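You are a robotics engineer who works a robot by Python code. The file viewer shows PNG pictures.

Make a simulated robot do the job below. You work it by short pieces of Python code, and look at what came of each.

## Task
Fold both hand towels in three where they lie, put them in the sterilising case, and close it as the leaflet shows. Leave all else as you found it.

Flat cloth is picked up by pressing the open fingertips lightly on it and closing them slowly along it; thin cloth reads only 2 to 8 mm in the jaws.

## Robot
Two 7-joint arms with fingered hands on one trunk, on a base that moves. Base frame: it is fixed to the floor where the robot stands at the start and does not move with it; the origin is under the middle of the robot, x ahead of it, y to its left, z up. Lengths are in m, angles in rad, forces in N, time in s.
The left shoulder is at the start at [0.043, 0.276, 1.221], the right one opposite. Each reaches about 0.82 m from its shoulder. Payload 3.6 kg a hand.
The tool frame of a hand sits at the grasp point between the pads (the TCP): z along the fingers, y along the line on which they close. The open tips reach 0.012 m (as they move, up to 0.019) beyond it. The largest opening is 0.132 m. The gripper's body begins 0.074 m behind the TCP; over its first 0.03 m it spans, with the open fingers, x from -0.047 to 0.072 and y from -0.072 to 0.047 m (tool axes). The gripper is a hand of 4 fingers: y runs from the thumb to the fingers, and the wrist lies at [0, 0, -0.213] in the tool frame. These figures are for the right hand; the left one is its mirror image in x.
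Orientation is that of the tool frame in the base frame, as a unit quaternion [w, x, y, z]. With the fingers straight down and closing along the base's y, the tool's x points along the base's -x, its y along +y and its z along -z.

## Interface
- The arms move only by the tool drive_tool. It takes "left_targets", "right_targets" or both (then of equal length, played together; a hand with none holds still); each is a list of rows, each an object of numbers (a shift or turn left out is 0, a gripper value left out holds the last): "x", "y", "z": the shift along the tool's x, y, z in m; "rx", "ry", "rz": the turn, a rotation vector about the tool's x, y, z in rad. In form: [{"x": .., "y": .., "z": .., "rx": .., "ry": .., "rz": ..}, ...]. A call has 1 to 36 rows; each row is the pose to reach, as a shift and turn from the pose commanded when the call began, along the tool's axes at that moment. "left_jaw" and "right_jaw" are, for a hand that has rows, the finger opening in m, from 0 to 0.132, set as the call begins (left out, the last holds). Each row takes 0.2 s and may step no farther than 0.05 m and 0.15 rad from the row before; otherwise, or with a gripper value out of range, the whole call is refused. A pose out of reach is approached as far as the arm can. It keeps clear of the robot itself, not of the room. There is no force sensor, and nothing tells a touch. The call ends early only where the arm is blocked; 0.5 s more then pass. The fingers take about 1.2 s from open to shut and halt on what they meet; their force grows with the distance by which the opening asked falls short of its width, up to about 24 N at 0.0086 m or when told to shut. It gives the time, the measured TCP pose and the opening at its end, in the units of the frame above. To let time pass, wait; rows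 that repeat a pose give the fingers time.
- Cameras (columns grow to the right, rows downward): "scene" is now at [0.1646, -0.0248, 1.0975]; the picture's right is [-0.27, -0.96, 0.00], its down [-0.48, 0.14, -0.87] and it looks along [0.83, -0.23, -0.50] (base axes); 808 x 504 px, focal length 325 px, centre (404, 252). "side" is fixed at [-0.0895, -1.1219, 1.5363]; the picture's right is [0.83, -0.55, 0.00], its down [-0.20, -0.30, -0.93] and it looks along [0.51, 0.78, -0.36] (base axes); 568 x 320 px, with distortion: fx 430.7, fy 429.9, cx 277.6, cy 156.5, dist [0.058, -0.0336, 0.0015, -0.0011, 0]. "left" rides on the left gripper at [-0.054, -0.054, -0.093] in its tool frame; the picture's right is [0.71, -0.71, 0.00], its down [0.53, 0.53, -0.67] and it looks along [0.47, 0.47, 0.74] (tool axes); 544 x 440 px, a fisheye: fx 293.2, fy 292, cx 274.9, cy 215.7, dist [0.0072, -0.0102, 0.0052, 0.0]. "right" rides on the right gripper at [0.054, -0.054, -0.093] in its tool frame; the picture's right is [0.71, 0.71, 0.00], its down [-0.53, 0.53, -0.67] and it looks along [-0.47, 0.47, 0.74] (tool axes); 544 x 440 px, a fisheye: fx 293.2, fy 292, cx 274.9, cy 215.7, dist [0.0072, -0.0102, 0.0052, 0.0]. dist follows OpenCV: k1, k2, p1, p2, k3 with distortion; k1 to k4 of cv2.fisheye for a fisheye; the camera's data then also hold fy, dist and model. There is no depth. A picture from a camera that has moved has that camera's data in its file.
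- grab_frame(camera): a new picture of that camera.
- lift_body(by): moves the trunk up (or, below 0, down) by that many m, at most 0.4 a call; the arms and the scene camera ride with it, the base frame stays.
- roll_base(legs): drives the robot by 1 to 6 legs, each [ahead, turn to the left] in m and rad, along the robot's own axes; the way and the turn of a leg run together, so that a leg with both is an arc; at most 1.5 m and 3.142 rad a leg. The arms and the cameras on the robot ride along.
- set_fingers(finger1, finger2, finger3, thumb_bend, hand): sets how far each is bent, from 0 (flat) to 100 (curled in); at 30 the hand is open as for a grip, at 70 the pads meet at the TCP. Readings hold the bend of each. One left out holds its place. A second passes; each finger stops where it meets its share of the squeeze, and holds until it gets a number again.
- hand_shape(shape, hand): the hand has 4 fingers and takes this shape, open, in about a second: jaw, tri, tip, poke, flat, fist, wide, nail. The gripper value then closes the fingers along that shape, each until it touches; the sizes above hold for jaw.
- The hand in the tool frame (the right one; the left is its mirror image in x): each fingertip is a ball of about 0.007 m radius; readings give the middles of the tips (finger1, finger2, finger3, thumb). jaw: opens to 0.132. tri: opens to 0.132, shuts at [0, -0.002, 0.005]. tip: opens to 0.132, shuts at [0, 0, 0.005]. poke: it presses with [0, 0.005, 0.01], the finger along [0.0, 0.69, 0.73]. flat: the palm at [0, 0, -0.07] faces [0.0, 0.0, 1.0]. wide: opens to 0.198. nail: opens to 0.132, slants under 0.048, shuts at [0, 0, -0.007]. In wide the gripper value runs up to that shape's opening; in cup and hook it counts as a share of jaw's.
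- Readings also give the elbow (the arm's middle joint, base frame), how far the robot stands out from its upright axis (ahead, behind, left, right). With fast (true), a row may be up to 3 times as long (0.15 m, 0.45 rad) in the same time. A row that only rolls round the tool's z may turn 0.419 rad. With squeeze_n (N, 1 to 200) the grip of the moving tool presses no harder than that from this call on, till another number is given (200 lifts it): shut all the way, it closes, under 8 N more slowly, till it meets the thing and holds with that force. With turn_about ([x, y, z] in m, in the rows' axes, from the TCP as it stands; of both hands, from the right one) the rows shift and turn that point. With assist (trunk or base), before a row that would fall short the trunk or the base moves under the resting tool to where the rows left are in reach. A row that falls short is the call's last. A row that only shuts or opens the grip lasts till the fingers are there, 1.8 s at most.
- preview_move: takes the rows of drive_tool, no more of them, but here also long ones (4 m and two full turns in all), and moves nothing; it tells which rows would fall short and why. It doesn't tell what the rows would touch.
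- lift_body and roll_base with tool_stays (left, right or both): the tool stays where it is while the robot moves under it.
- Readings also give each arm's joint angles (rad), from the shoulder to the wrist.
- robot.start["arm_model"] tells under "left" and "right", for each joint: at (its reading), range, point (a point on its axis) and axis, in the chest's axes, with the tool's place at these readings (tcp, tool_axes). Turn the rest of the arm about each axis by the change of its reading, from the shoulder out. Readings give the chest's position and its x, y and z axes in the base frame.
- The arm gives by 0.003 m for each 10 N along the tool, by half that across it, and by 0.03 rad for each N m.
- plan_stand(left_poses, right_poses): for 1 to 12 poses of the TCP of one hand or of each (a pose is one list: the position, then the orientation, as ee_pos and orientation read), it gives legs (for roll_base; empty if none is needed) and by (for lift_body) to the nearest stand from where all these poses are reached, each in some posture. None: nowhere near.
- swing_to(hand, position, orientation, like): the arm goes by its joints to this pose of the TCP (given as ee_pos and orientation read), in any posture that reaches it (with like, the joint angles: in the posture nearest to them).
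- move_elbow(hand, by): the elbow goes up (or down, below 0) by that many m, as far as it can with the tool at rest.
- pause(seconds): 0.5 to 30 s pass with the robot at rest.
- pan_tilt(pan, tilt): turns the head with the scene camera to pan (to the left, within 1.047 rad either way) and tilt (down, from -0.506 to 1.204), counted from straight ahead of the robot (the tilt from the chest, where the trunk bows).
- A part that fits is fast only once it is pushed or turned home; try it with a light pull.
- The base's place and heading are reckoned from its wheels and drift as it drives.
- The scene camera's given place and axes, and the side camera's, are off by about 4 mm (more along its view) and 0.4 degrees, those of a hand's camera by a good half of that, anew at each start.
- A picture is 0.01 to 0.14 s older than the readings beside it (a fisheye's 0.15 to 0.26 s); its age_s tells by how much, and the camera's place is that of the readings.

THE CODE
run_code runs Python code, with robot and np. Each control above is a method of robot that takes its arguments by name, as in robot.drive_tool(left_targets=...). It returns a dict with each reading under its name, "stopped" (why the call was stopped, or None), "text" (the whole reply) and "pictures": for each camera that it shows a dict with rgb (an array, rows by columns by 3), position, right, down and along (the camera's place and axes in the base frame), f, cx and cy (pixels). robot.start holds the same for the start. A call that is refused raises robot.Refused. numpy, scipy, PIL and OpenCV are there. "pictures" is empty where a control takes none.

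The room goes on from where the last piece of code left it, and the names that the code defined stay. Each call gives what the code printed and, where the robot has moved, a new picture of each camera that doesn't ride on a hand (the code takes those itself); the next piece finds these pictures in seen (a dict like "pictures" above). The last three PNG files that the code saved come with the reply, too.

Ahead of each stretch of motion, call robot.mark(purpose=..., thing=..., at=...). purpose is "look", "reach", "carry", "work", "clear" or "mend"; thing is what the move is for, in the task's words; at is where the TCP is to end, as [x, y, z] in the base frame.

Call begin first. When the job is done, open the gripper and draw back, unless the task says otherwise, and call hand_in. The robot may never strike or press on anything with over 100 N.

Request:
begin()

```text
The code runs in /workdir/runs/start0.
time: 0.0
left_ee_pos: [0.4468, 0.1058, 1.1533]
left_orientation: [0.0, 0.0, 1.0, -0.001]
left_grip_width: 0.132
left_shape: jaw
left_bend: [30.0, 30.0, 30.0, 30.0]
left_fingertips: [[-0.0728, -0.0006, 0.0051], [0.0005, 0.0722, 0.0053], [0.0726, 0.0002, 0.0045], [0.0001, -0.0722, 0.0051]]
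left_joint angles: [1.707, 0.735, -1.108, 1.593, -1.328, 1.794, -0.309]
left_elbow: [0.3311, 0.3623, 1.2981]
right_ee_pos: [0.4073, -0.321, 1.1121]
right_orientation: [0.0, 0.0, 1.0, 0.0]
right_grip_width: 0.1319
right_shape: jaw
right_bend: [30.0, 30.0, 30.0, 30.0]
right_fingertips: [[0.0718, 0.0003, 0.005], [0.0001, 0.0721, 0.0044], [-0.0717, -0.0007, 0.0048], [0.0003, -0.073, 0.0042]]
right_joint angles: [1.093, 1.178, -0.557, 1.948, -1.459, 2.007, 2.56]
right_elbow: [0.2414, -0.5213, 1.2028]
trunk travel left (down, up): [-0.475, 0.201]
robot x, y, heading: [0.0033, 0.0006, 0.002]
stands out: [0.528, 0.25, 0.429, 0.597]
chest position: [0.004, 0.0006, 1.198]
chest axes: [[0.9999, 0.0, -0.0157], [0.0, 1.0, 0.0], [0.0157, 0.0, 0.9999]]
head pan, tilt: [-0.274, 0.525]
at 0 s; pictures: scene, side
```

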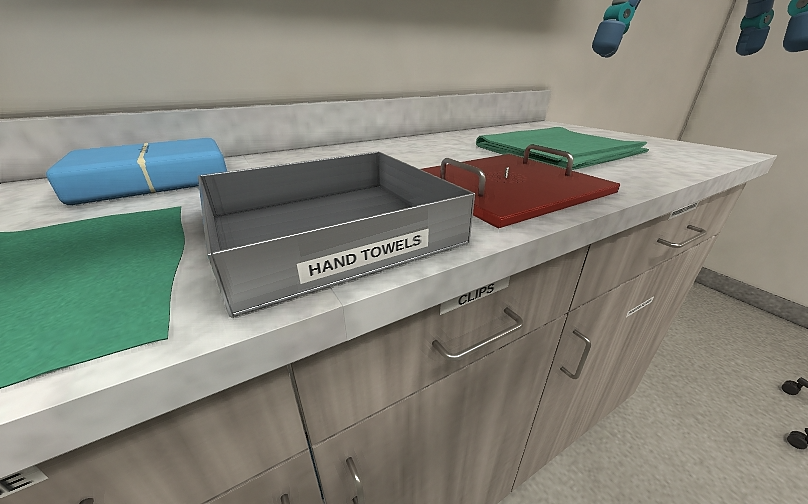

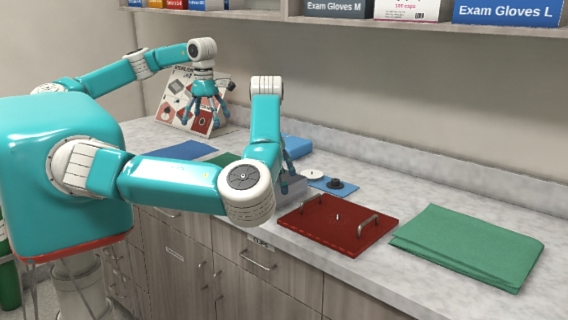

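```python
from PIL import Image
import os
print(os.getcwd())
print(robot.start.keys())
def save(p,name,s=2):
    im=Image.fromarray(p['rgb']); im=im.resize((im.width*s,im.height*s),Image.LANCZOS); im.save(name)
P={}
for c in ['scene','side','left','right']:
    r=robot.grab_frame(camera=c)
    P[c]=r['pictures'][c]
    print(c,{k:v for k,v in P[c].items() if k!='rgb'})
save(P['side'],'side.png',3);save(P['left'],'left.png');save(P['right'],'right.png')
print(robot.start['arm_model'])
```

```text
/workdir/runs/start0
dict_keys(['stopped', 'text', 'time', 'left_ee_pos', 'left_orientation', 'left_grip_width', 'left_shape', 'left_bend', 'left_fingertips', 'left_joint angles', 'left_elbow', 'right_ee_pos', 'right_orientation', 'right_grip_width', 'right_shape', 'right_bend', 'right_fingertips', 'right_joint angles', 'right_elbow', 'trunk travel left (down, up)', 'robot x, y, heading', 'stands out', 'chest position', 'chest axes', 'head pan, tilt', 'pictures', 'arm_model'])
scene {'position': array([ 0.1646, -0.0248,  1.0975]), 'right': array([-2.712e-01, -9.625e-01,  2.000e-04]), 'down': array([-0.4829,  0.1359, -0.8651]), 'along': array([ 0.8326, -0.2347, -0.5016]), 'f': 325.2, 'cx': 404.0, 'cy': 252.0, 'age_s': 0.094}
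side {'position': array([-0.0895, -1.1219,  1.5363]), 'right': array([ 0.8344, -0.5511,  0.    ]), 'down': array([-0.1985, -0.3005, -0.9329]), 'along': array([ 0.5141,  0.7785, -0.3601]), 'f': 430.7, 'cx': 277.6, 'cy': 156.5, 'fy': 429.9, 'dist': array([ 0.058 , -0.0336,  0.0015, -0.0011,  0.    ]), 'model': 'radial', 'age_s': 0.092}
left {'position': array([0.5013, 0.0538, 1.2476]), 'right': array([-0.7058, -0.7084,  0.0013]), 'down': array([-0.5266,  0.5259,  0.6679]), 'along': array([-0.4739,  0.4707, -0.7443]), 'f': 293.2, 'cx': 274.9, 'cy': 215.7, 'fy': 292.0, 'dist': array([ 0.0072, -0.0102,  0.0052,  0.    ]), 'model': 'fisheye', 'age_s': 0.233}
right {'position': array([ 0.3531, -0.3771,  1.2066]), 'right': array([-0.708 ,  0.7063, -0.0008]), 'down': array([0.5248, 0.5269, 0.6685]), 'along': array([ 0.4726,  0.4727, -0.7438]), 'f': 293.2, 'cx': 274.9, 'cy': 215.7, 'fy': 292.0, 'dist': array([ 0.0072, -0.0102,  0.0052,  0.    ]), 'model': 'fisheye', 'age_s': 0.182}
{'left': {'at': [1.70623, 0.73566, -1.10794, 1.59349, -1.32907, 1.7942, -0.30892], 'range': [[-1.15192, 2.96706], [-0.40143, 2.56563], [-2.56563, 2.56563], [0.03491, 2.51327], [-2.86234, 2.86234], [-2.00713, 2.00713], [-3.00197, 3.00197]], 'point': [[0.0189, 0.2146, 0.0015], [0.0388, 0.2759, 0.0233], [0.1228, 0.3102, 0.046], [0.3281, 0.3635, 0.1057], [0.3815, 0.288, 0.1338], [0.4389, 0.1061, 0.1781], [0.4398, 0.1061, 0.1231]], 'axis': [[0.0003, -0.9553, -0.2955], [-0.1359, -0.2928, 0.9465], [-0.8981, -0.3669, -0.2424], [0.3083, -0.1322, -0.9421], [-0.2932, 0.9289, -0.2263], [0.9525, 0.3043, 0.0149], [-0.0157, 0.0001, 0.9999]], 'slides': [False, False, False, False, False, False, False], 'tcp': [0.4423, 0.1061, -0.0348], 'tool_axes': [[-0.9999, -0.0003, -0.0157], [-0.0003, 1.0, -0.0001], [0.0157, -0.0001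, -0.9999]]}, 'right': {'at': [1.0931, 1.17845, -0.55746, 1.94726, -1.45892, 2.00713, 2.56092], 'range': [[-1.15192, 2.96706], [-0.40143, 2.56563], [-2.56563, 2.56563], [0.03491, 2.51327], [-2.86234, 2.86234], [-2.00713, 2.00713], [-3.00197, 3.00197]], 'point': [[0.0189, -0.2145, 0.0015], [0.0367, -0.2794, 0.0119], [0.0898, -0.3563, 0.007], [0.2355, -0.5216, 0.0084], [0.3041, -0.4687, 0.0514], [0.4001, -0.3203, 0.1357], [0.401, -0.3203, 0.0807]], 'axis': [[-0.0003, -0.9553, 0.2955], [-0.4589, -0.2625, -0.8488], [0.567, -0.8221, -0.0524], [-0.3377, -0.2899, 0.8955], [0.4903, 0.758, 0.4303], [-0.8362, 0.5483, -0.0132], [0.0157, -0.0001, -0.9999]], 'slides': [False, False, False, False, False, False, False], 'tcp': [0.4035, -0.3203, -0.0772], 'tool_axes': [[-0.9999, -0.0002, -0.0157], [-0.0002, 1.0, -0.0001], [0.0157, -0.0001, -0.9999]]}}
at 0 s; pictures: side.png, left.png, right.png
```

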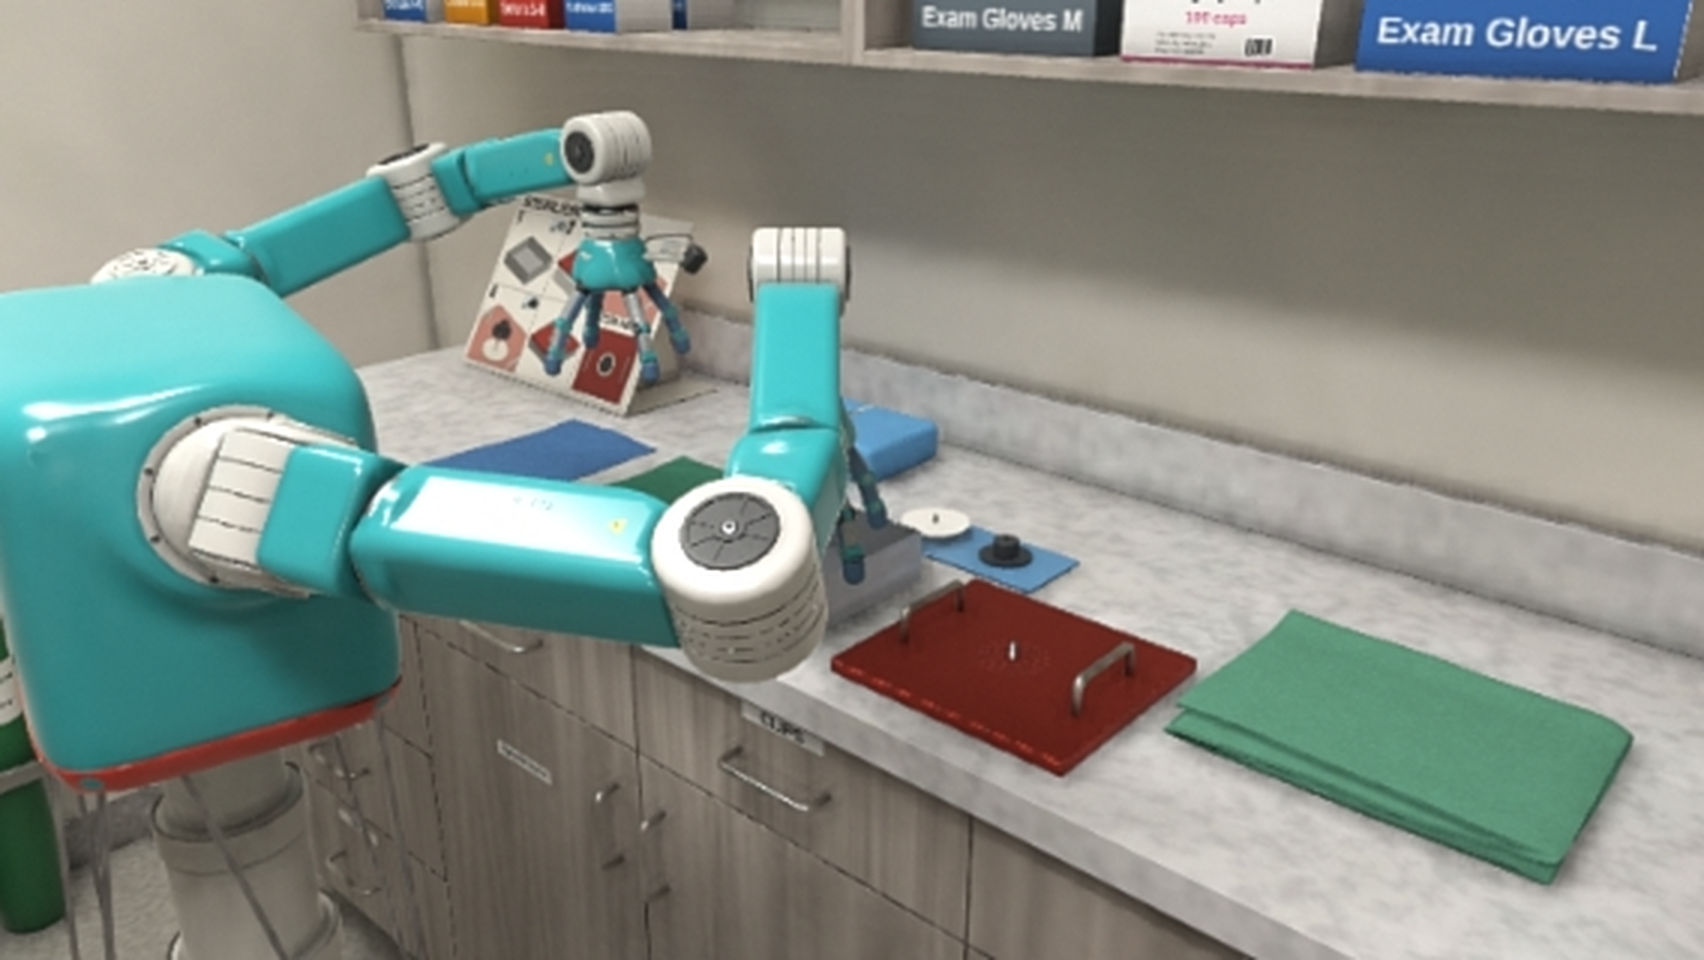

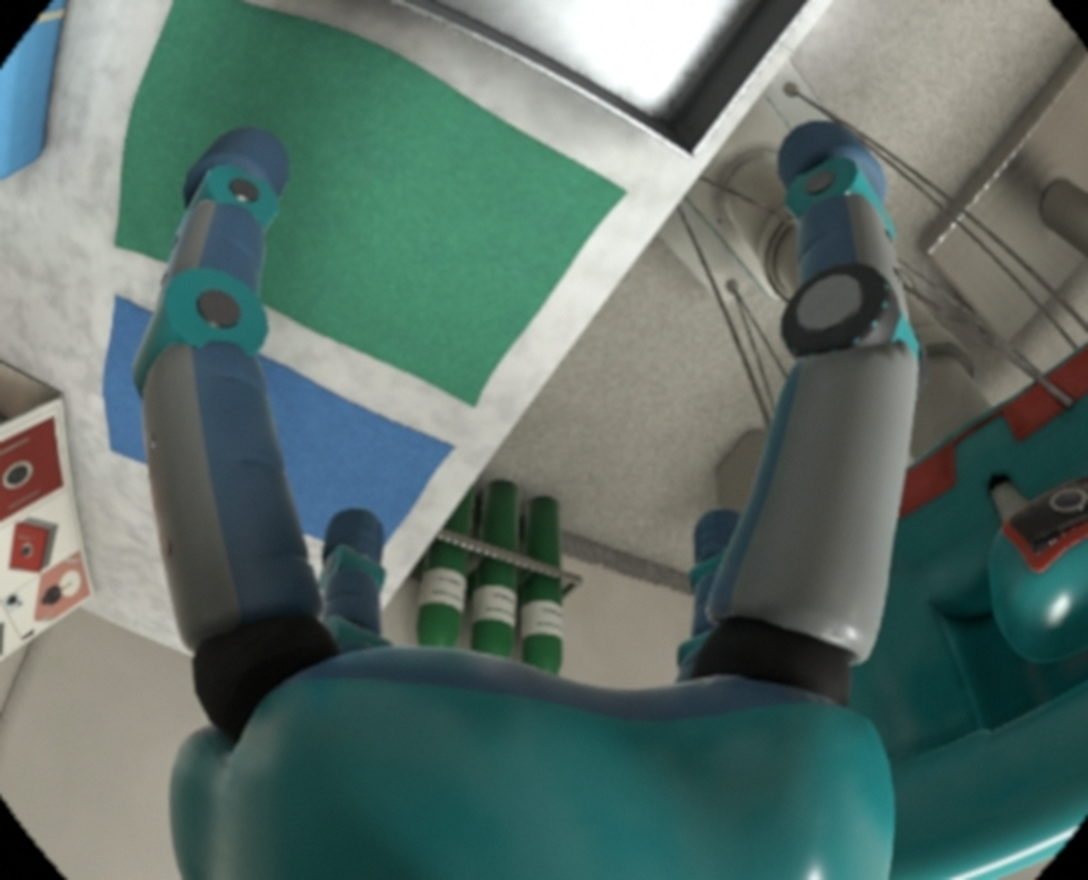

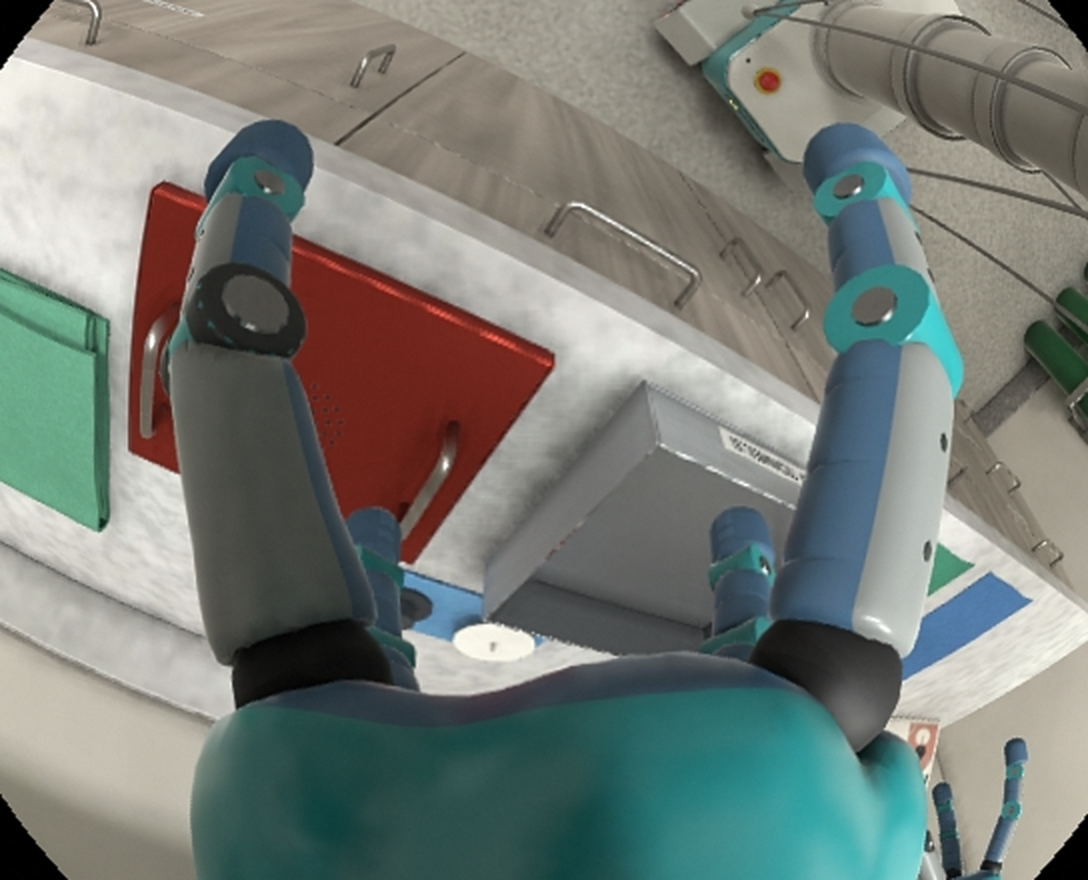

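```python
robot.mark(purpose="look",thing="leaflet and hand towels",at=[0.4468,0.1058,1.1533])
r=robot.pan_tilt(pan=0.85,tilt=0.40)
print(r['text'])
P['scene2']=robot.grab_frame(camera='scene')['pictures']['scene']
save(P['scene2'],'scene.png',2)
print({k:v for k,v in P['scene2'].items() if k!='rgb'})
```

```text
time: 1.8
left_ee_pos: [0.4468, 0.1059, 1.1528]
left_orientation: [0.0, 0.0, 1.0, -0.001]
left_grip_width: 0.132
left_shape: jaw
left_bend: [30.0, 30.0, 30.0, 30.0]
left_fingertips: [[-0.0728, -0.0006, 0.0051], [0.0005, 0.0722, 0.0053], [0.0726, 0.0002, 0.0045], [0.0001, -0.0722, 0.0051]]
left_joint angles: [1.705, 0.735, -1.108, 1.593, -1.328, 1.794, -0.309]
left_elbow: [0.334, 0.3665, 1.3007]
right_ee_pos: [0.4071, -0.3207, 1.1118]
right_orientation: [0.0, 0.0, 1.0, 0.0]
right_grip_width: 0.1319
right_shape: jaw
right_bend: [30.0, 30.0, 30.0, 30.0]
right_fingertips: [[0.0718, 0.0003, 0.005], [0.0001, 0.0721, 0.0044], [-0.0717, -0.0007, 0.0048], [0.0003, -0.073, 0.0042]]
right_joint angles: [1.093, 1.178, -0.559, 1.948, -1.461, 2.005, 2.56]
right_elbow: [0.2394, -0.5215, 1.2031]
trunk travel left (down, up): [-0.475, 0.201]
robot x, y, heading: [0.0033, 0.0006, 0.002]
stands out: [0.528, 0.25, 0.429, 0.597]
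chest position: [0.004, 0.0006, 1.198]
chest axes: [[0.9999, 0.0, -0.0157], [0.0, 1.0, 0.0], [0.0157, 0.0, 0.9999]]
head pan, tilt: [0.85, 0.401]
{'position': array([0.1384, 0.0704, 1.109 ]), 'right': array([ 7.513e-01, -6.600e-01, -7.000e-04]), 'down': array([-0.2583, -0.293 , -0.9206]), 'along': array([ 0.6073,  0.6918, -0.3906]), 'f': 325.2, 'cx': 404.0, 'cy': 252.0, 'age_s': 0.111}
at 2 s; pictures: scene, side, scene.png
```

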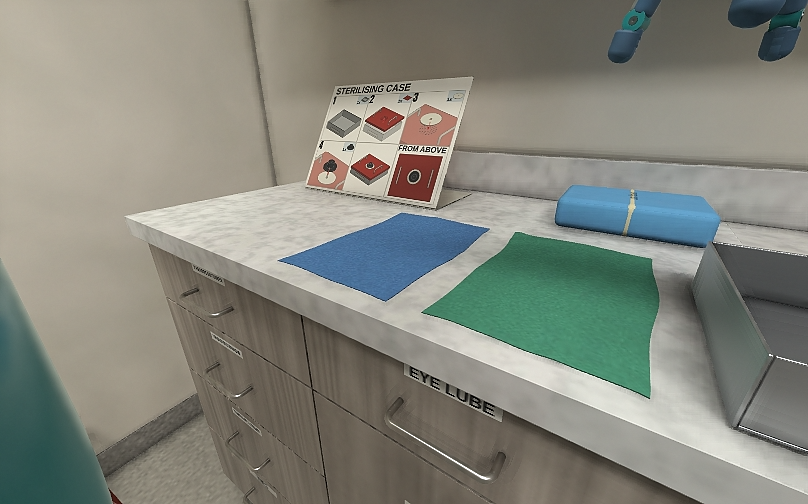

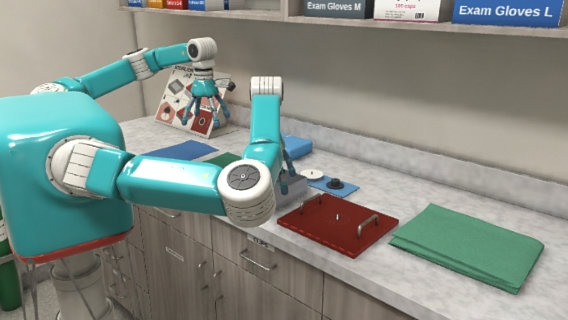

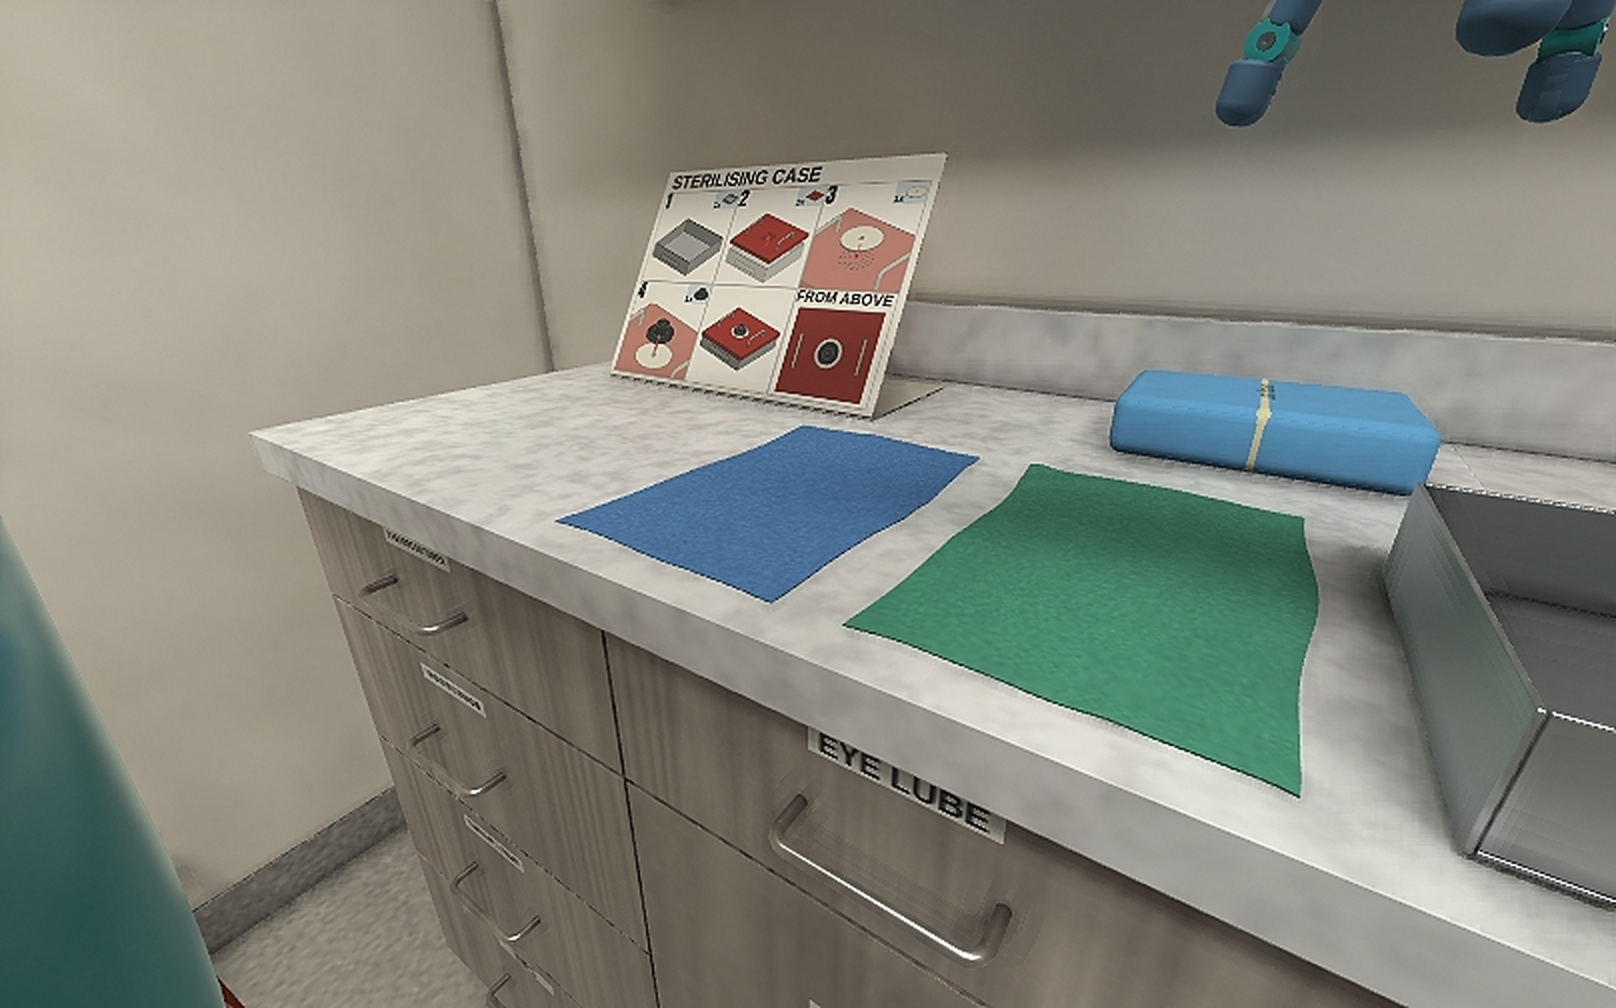

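```python
import cv2
def crop(p,box,name,s=6):
    im=Image.fromarray(p['rgb']).crop(box); im=im.resize((im.width*s,im.height*s),Image.BICUBIC); im.save(name)
ims=[robot.grab_frame(camera='scene')['pictures']['scene']['rgb'].astype(float) for i in range(6)]
avg=dict(P['scene2']); avg['rgb']=np.mean(ims,0).astype(np.uint8)
src=np.float32([[334.5,86],[473.5,76.5],[436.5,208],[305,188]])
W,H=1400,1100
M=cv2.getPerspectiveTransform(src,np.float32([[0,0],[W,0],[W,H],[0,H]]))
Image.fromarray(cv2.warpPerspective(avg['rgb'],M,(W,H),flags=cv2.INTER_CUBIC)).save('leaf.png')
def ray(p,u,v):
    if p.get('model')=='fisheye':
        K=np.array([[p['f'],0,p['cx']],[0,p['fy'],p['cy']],[0,0,1]])
        xd=(u-p['cx'])/p['f']; yd=(v-p['cy'])/p['fy']; td=np.hypot(xd,yd); t=td
        k=p['dist']
        for _ in range(10):
            t=td/(1+k[0]*t**2+k[1]*t**4+k[2]*t**6+k[3]*t**8)
        d=np.array([np.sin(t)*xd/max(td,1e-9),np.sin(t)*yd/max(td,1e-9),np.cos(t)])
    elif p.get('model')=='radial':
        K=np.array([[p['f'],0,p['cx']],[0,p['fy'],p['cy']],[0,0,1]])
        x,y=cv2.undistortPoints(np.array([[[u,v]]],float),K,np.array(p['dist']))[0,0]
        d=np.array([x,y,1])
    else:
        d=np.array([(u-p['cx'])/p['f'],(v-p['cy'])/p['f'],1])
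    w=d[0]*p['right']+d[1]*p['down']+d[2]*p['along']
    return w/np.linalg.norm(w)
def onz(p,u,v,z):
    d=ray(p,u,v); return p['position']+d*(z-p['position'][2])/d[2]
def tri(obs):
    A=np.zeros((3,3));b=np.zeros(3)
    for p,u,v in obs:
        d=ray(p,u,v);Q=np.eye(3)-np.outer(d,d);A+=Q;b+=Q@p['position']
    X=np.linalg.solve(A,b)
    return X,[round(float(np.linalg.norm(np.cross(X-p['position'],ray(p,u,v)))),4) for p,u,v in obs]
def proj(p,X):
    X=np.asarray(X,float)-p['position']
    x=X@p['right'];y=X@p['down'];z=X@p['along']
    if p.get('model')=='fisheye':
        r=np.hypot(x,y);t=np.arctan2(r,z);k=p['dist'];td=t*(1+k[0]*t**2+k[1]*t**4+k[2]*t**6+k[3]*t**8)
        return p['cx']+p['f']*td*x/np.maximum(r,1e-9),p['cy']+p['fy']*td*y/np.maximum(r,1e-9)
    if p.get('model')=='radial':
        a=x/z;b=y/z;r2=a*a+b*b;k=p['dist'];f=1+k[0]*r2+k[1]*r2**2+k[4]*r2**3
        return p['cx']+p['f']*(a*f+2*k[2]*a*b+k[3]*(r2+2*a*a)),p['cy']+p['fy']*(b*f+k[2]*(r2+2*b*b)+2*k[3]*a*b)
    return p['cx']+p['f']*x/z,p['cy']+p['f']*y/z
np.set_printoptions(precision=4,suppress=True)
S1,S2,L,R_,SD=P['scene'],P['scene2'],P['left'],P['right'],P['side']
print('green near right',tri([(S1,168,338),(S2,650,398.5),(L,313,95.5)]))
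print('green near left',tri([(S2,421.5,312.5),(L,237.5,203)]))
print('green far left',tri([(S2,515,232),(L,58,122)]))
print('blue near right',tri([(S2,386,301),(L,227,223.5)]))
print('blue far right',tri([(S2,489.5,229),(L,58,148)]))
print('lid near left',tri([(S1,498,227),(R_,277,183),(SD,277.5,223)]))
print('lid near right',tri([(S1,619,192),(R_,82,91),(SD,354,258)]))
```

```text
green near right (array([0.3906, 0.0943, 0.9166]), [0.0054, 0.0095, 0.0052])
green near left (array([0.3474, 0.2826, 0.9144]), [0.0026, 0.0026])
green far left (array([0.634 , 0.3458, 0.9222]), [0.0028, 0.0028])
blue near right (array([0.3328, 0.3256, 0.9151]), [0.0028, 0.0028])
blue far right (array([0.6185, 0.3879, 0.9212]), [0.0036, 0.0036])
lid near left (array([ 0.492 , -0.2363,  0.9241]), [0.0064, 0.0033, 0.0039])
lid near right (array([ 0.5505, -0.4822,  0.9257]), [0.0066, 0.0029, 0.0057])
at 2 s; pictures: leaf.png
```

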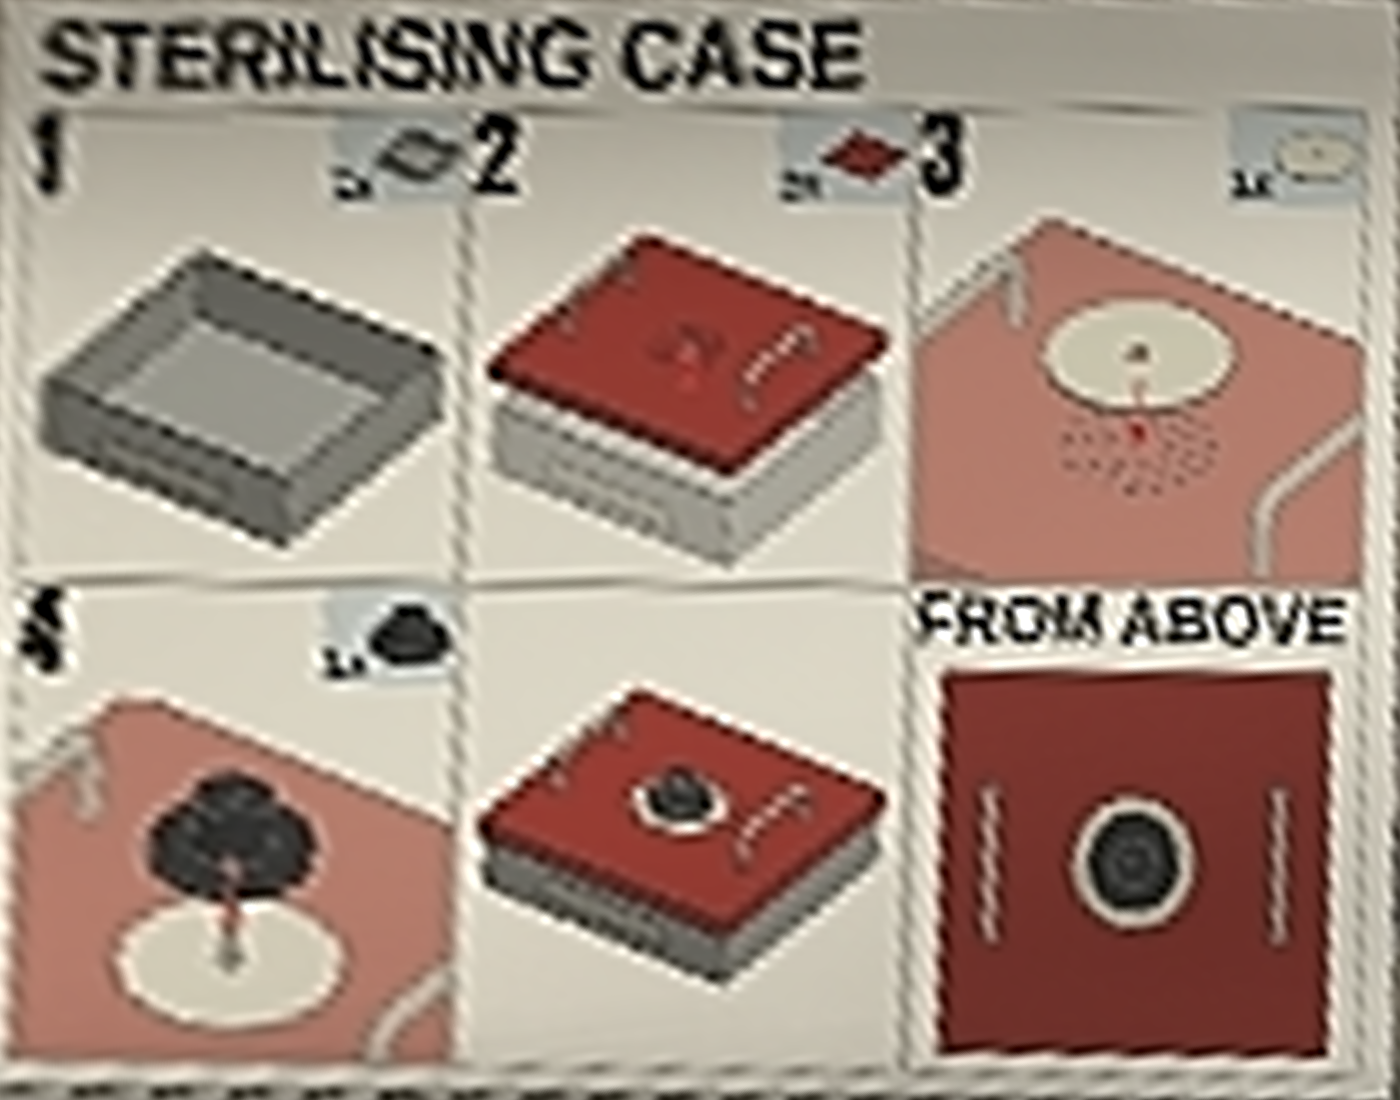

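```python
def projA(p,X):
    X=np.asarray(X,float)-p['position']
    x=X@p['right'];y=X@p['down'];z=X@p['along']
    if p.get('model')=='fisheye':
        r=np.hypot(x,y);t=np.arctan2(r,z);k=p['dist'];td=t*(1+k[0]*t**2+k[1]*t**4+k[2]*t**6+k[3]*t**8)
        u,v=p['cx']+p['f']*td*x/np.maximum(r,1e-9),p['cy']+p['fy']*td*y/np.maximum(r,1e-9)
        bad=t>1.4
    elif p.get('model')=='radial':
        a=x/z;b=y/z;r2=a*a+b*b;k=p['dist'];f=1+k[0]*r2+k[1]*r2**2+k[4]*r2**3
        u,v=p['cx']+p['f']*(a*f+2*k[2]*a*b+k[3]*(r2+2*a*a)),p['cy']+p['fy']*(b*f+k[2]*(r2+2*b*b)+2*k[3]*a*b)
        bad=(z<=0)|(r2>1)
    else:
        u,v=p['cx']+p['f']*x/z,p['cy']+p['f']*y/z; bad=z<=0
    return np.where(bad,-100,u),np.where(bad,-100,v)
def ortho(p,z,x0,x1,y0,y1,res=0.001,grid=0.05,name=None,pts=()):
    xs=np.arange(x1,x0,-res);ys=np.arange(y1,y0,-res)
    XX,YY=np.meshgrid(xs,ys,indexing='ij')
    u,v=projA(p,np.stack([XX,YY,np.full_like(XX,z)],-1))
    im=cv2.remap(p['rgb'],u.astype(np.float32),v.astype(np.float32),cv2.INTER_CUBIC).copy()
    if grid:
        ov=im.copy()
        for g in np.arange(np.ceil(x0/grid)*grid,x1,grid):
            r=int(round((x1-g)/res));cv2.line(ov,(0,r),(im.shape[1],r),(255,255,0),1);cv2.putText(im,'%.2f'%g,(2,r-2),0,0.4,(255,0,0),1);cv2.putText(ov,'%.2f'%g,(2,r-2),0,0.4,(255,0,0),1)
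        for g in np.arange(np.ceil(y0/grid)*grid,y1,grid):
            c=int(round((y1-g)/res));cv2.line(ov,(c,0),(c,im.shape[0]),(255,255,0),1);cv2.putText(im,'%.2f'%g,(c+2,12),0,0.4,(255,0,0),1);cv2.putText(ov,'%.2f'%g,(c+2,12),0,0.4,(255,0,0),1)
        im=cv2.addWeighted(im,0.65,ov,0.35,0)
    for q in pts:
        cv2.drawMarker(im,(int(round((y1-q[1])/res)),int(round((x1-q[0])/res))),(255,0,255),cv2.MARKER_CROSS,10,1)
    if name: Image.fromarray(im).save(name)
    return im
ortho(S2,0.915,0.2,1.0,-0.1,0.9,name='o1.png');ortho(SD,0.915,0.2,1.1,-0.8,0.6,name='o2.png');ortho(L,0.915,0.2,1.0,-0.2,0.8,name='o3.png')
```

```text
at 2 s; pictures: o1.png, o2.png, o3.png
```

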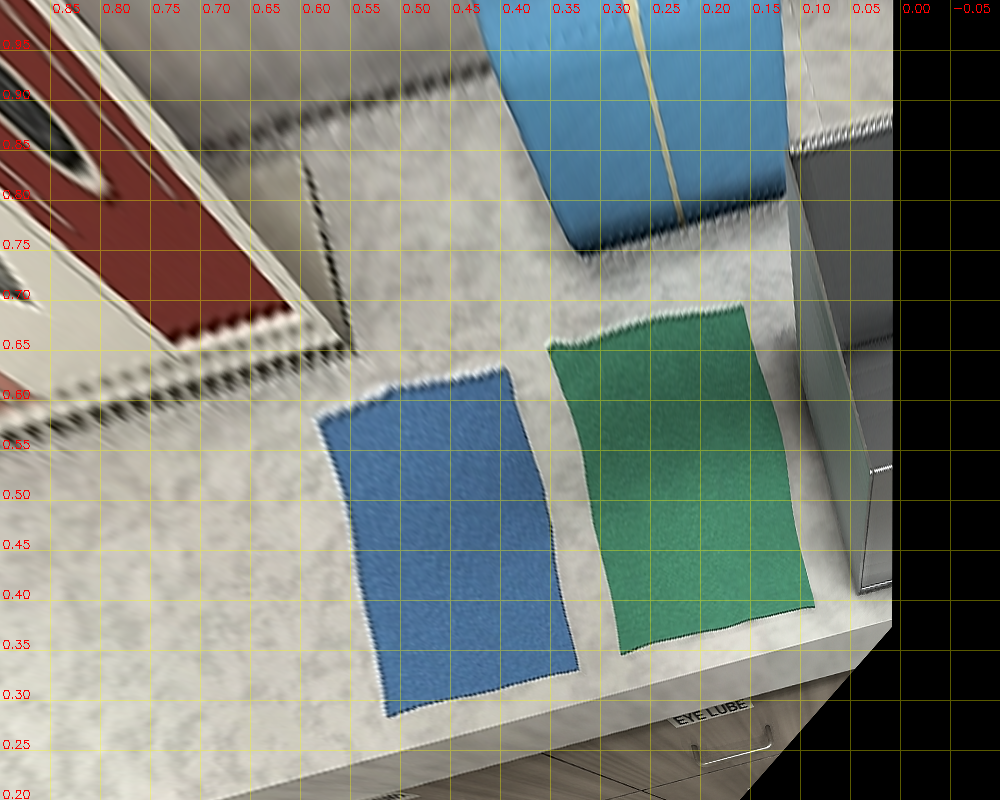

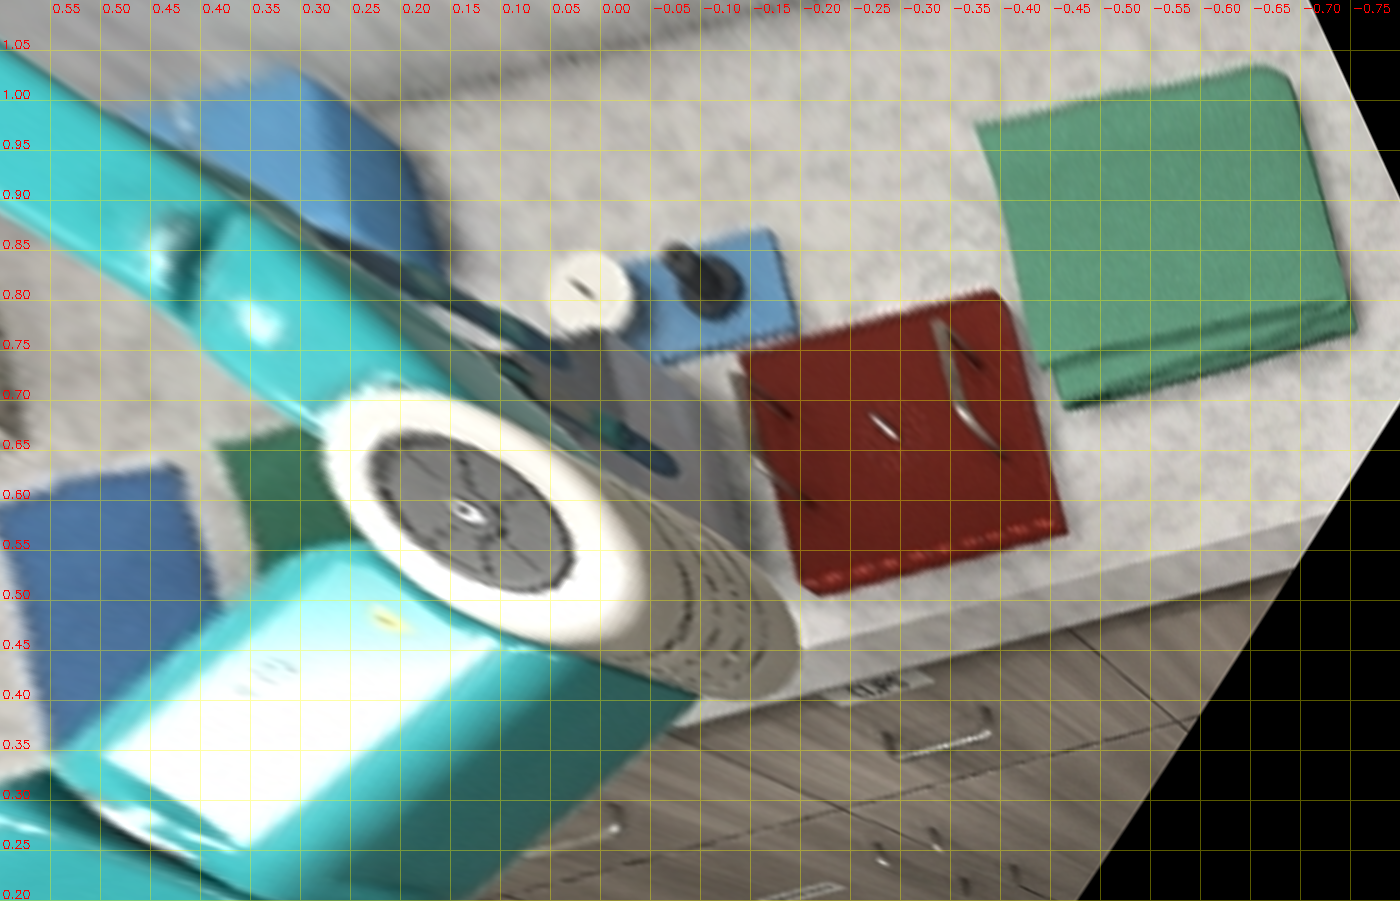

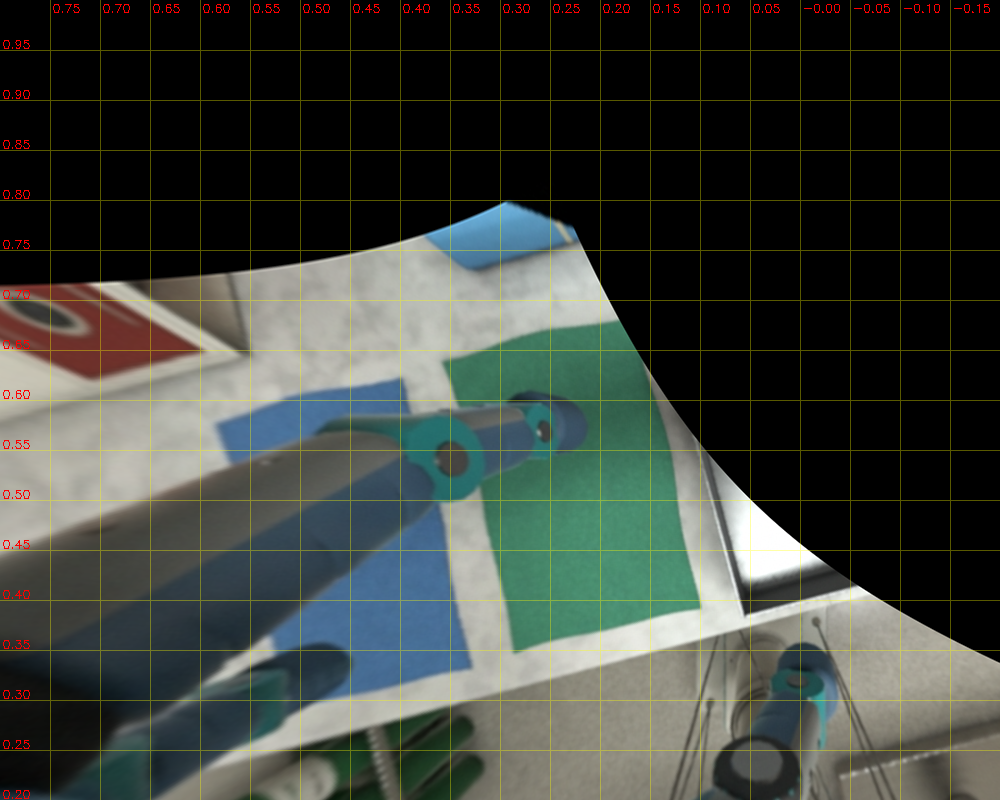

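```python
from scipy.spatial.transform import Rotation as Rot
a=ortho(R_,0.15,-0.45,0.6,-0.5,0.5,res=0.0015,grid=0.1);b=ortho(L,0.15,-0.45,0.6,-0.5,0.5,res=0.0015,grid=0.1)
Image.fromarray(np.hstack([a,b])).save('o1.png')
e1=onz(S2,125,216.5,0.915);e2=onz(S2,807,494.5,0.915);e3=onz(S1,777,155,0.915)
print(e1,e2,e3, np.arctan2(-(e1-e2)[0],(e1-e2)[1]),np.arctan2(-(e1-e3)[0],(e1-e3)[1]))
TH=0.243
U=np.array([np.cos(TH),np.sin(TH),0]);V=np.array([-np.sin(TH),np.cos(TH),0]);Z=np.array([0,0,1.])
def W_(u,v,z): return u*U+v*V+z*Z
def C_(X): X=np.asarray(X); return np.array([X@U,X@V,X[2]])
for n,px in dict(gNR=(650,398.5),gNL=(421.5,312.5),gFL=(515,232),gFR=(652,258.5),bNR=(386,301),bNL=(278,260.5),bFL=(401,213),bFR=(489.5,229)).items():
    print(n,C_(onz(S2,*px,0.917)))
print(C_(e1),C_(e2),C_(e3))
def quat(R): q=Rot.from_matrix(R).as_quat(); return [float(q[3]),float(q[0]),float(q[1]),float(q[2])]
def mat(q): return Rot.from_quat([q[1],q[2],q[3],q[0]]).as_matrix()
def Rdown(yaw): return Rot.from_rotvec([0,0,yaw]).as_matrix()@np.diag([-1.,1,-1])
def pose(X,R): return [float(x) for x in X]+quat(R)
for vc in [0.327,0.089]:
  for yl,yr in [(0,0),(np.pi/2,-np.pi/2),(-np.pi/2,np.pi/2)]:
    lp=[pose(W_(u,vc+0.085,z),Rdown(TH+yl)) for u in (0.40,0.70) for z in (0.93,1.03)]
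    rp=[pose(W_(u,vc-0.085,z),Rdown(TH+yr)) for u in (0.40,0.70) for z in (0.93,1.03)]
    r=robot.plan_stand(left_poses=lp,right_poses=rp); print(vc,yl,r['text'])
crop(S2,(260,195,680,410),'c1.png',4)
```

```text
[0.1323 0.9349 0.915 ] [0.3806 0.0084 0.915 ] [ 0.6638 -1.0592  0.915 ] 0.26181927756260787 0.2604666677489698
gNR [ 0.3997 -0.0117  0.917 ]
gNL [0.3996 0.1853 0.917 ]
gFL [0.7087 0.1836 0.917 ]
gFR [ 0.7066 -0.0144  0.917 ]
bNR [0.3965 0.23   0.917 ]
bNL [0.3952 0.4232 0.917 ]
bFL [0.6921 0.4185 0.917 ]
bFR [0.6987 0.2267 0.917 ]
[0.3534 0.8756 0.915 ] [ 0.3714 -0.0834  0.915 ] [ 0.3894 -1.1878  0.915 ]
0.327 0 legs: None
by: None
0.327 1.5707963267948966 legs: None
by: None
0.327 -1.5707963267948966 legs: None
by: None
0.089 0 legs: None
by: None
0.089 1.5707963267948966 legs: None
by: None
0.089 -1.5707963267948966 legs: None
by: None
at 2 s; pictures: scene, side, o1.png, c1.png
```

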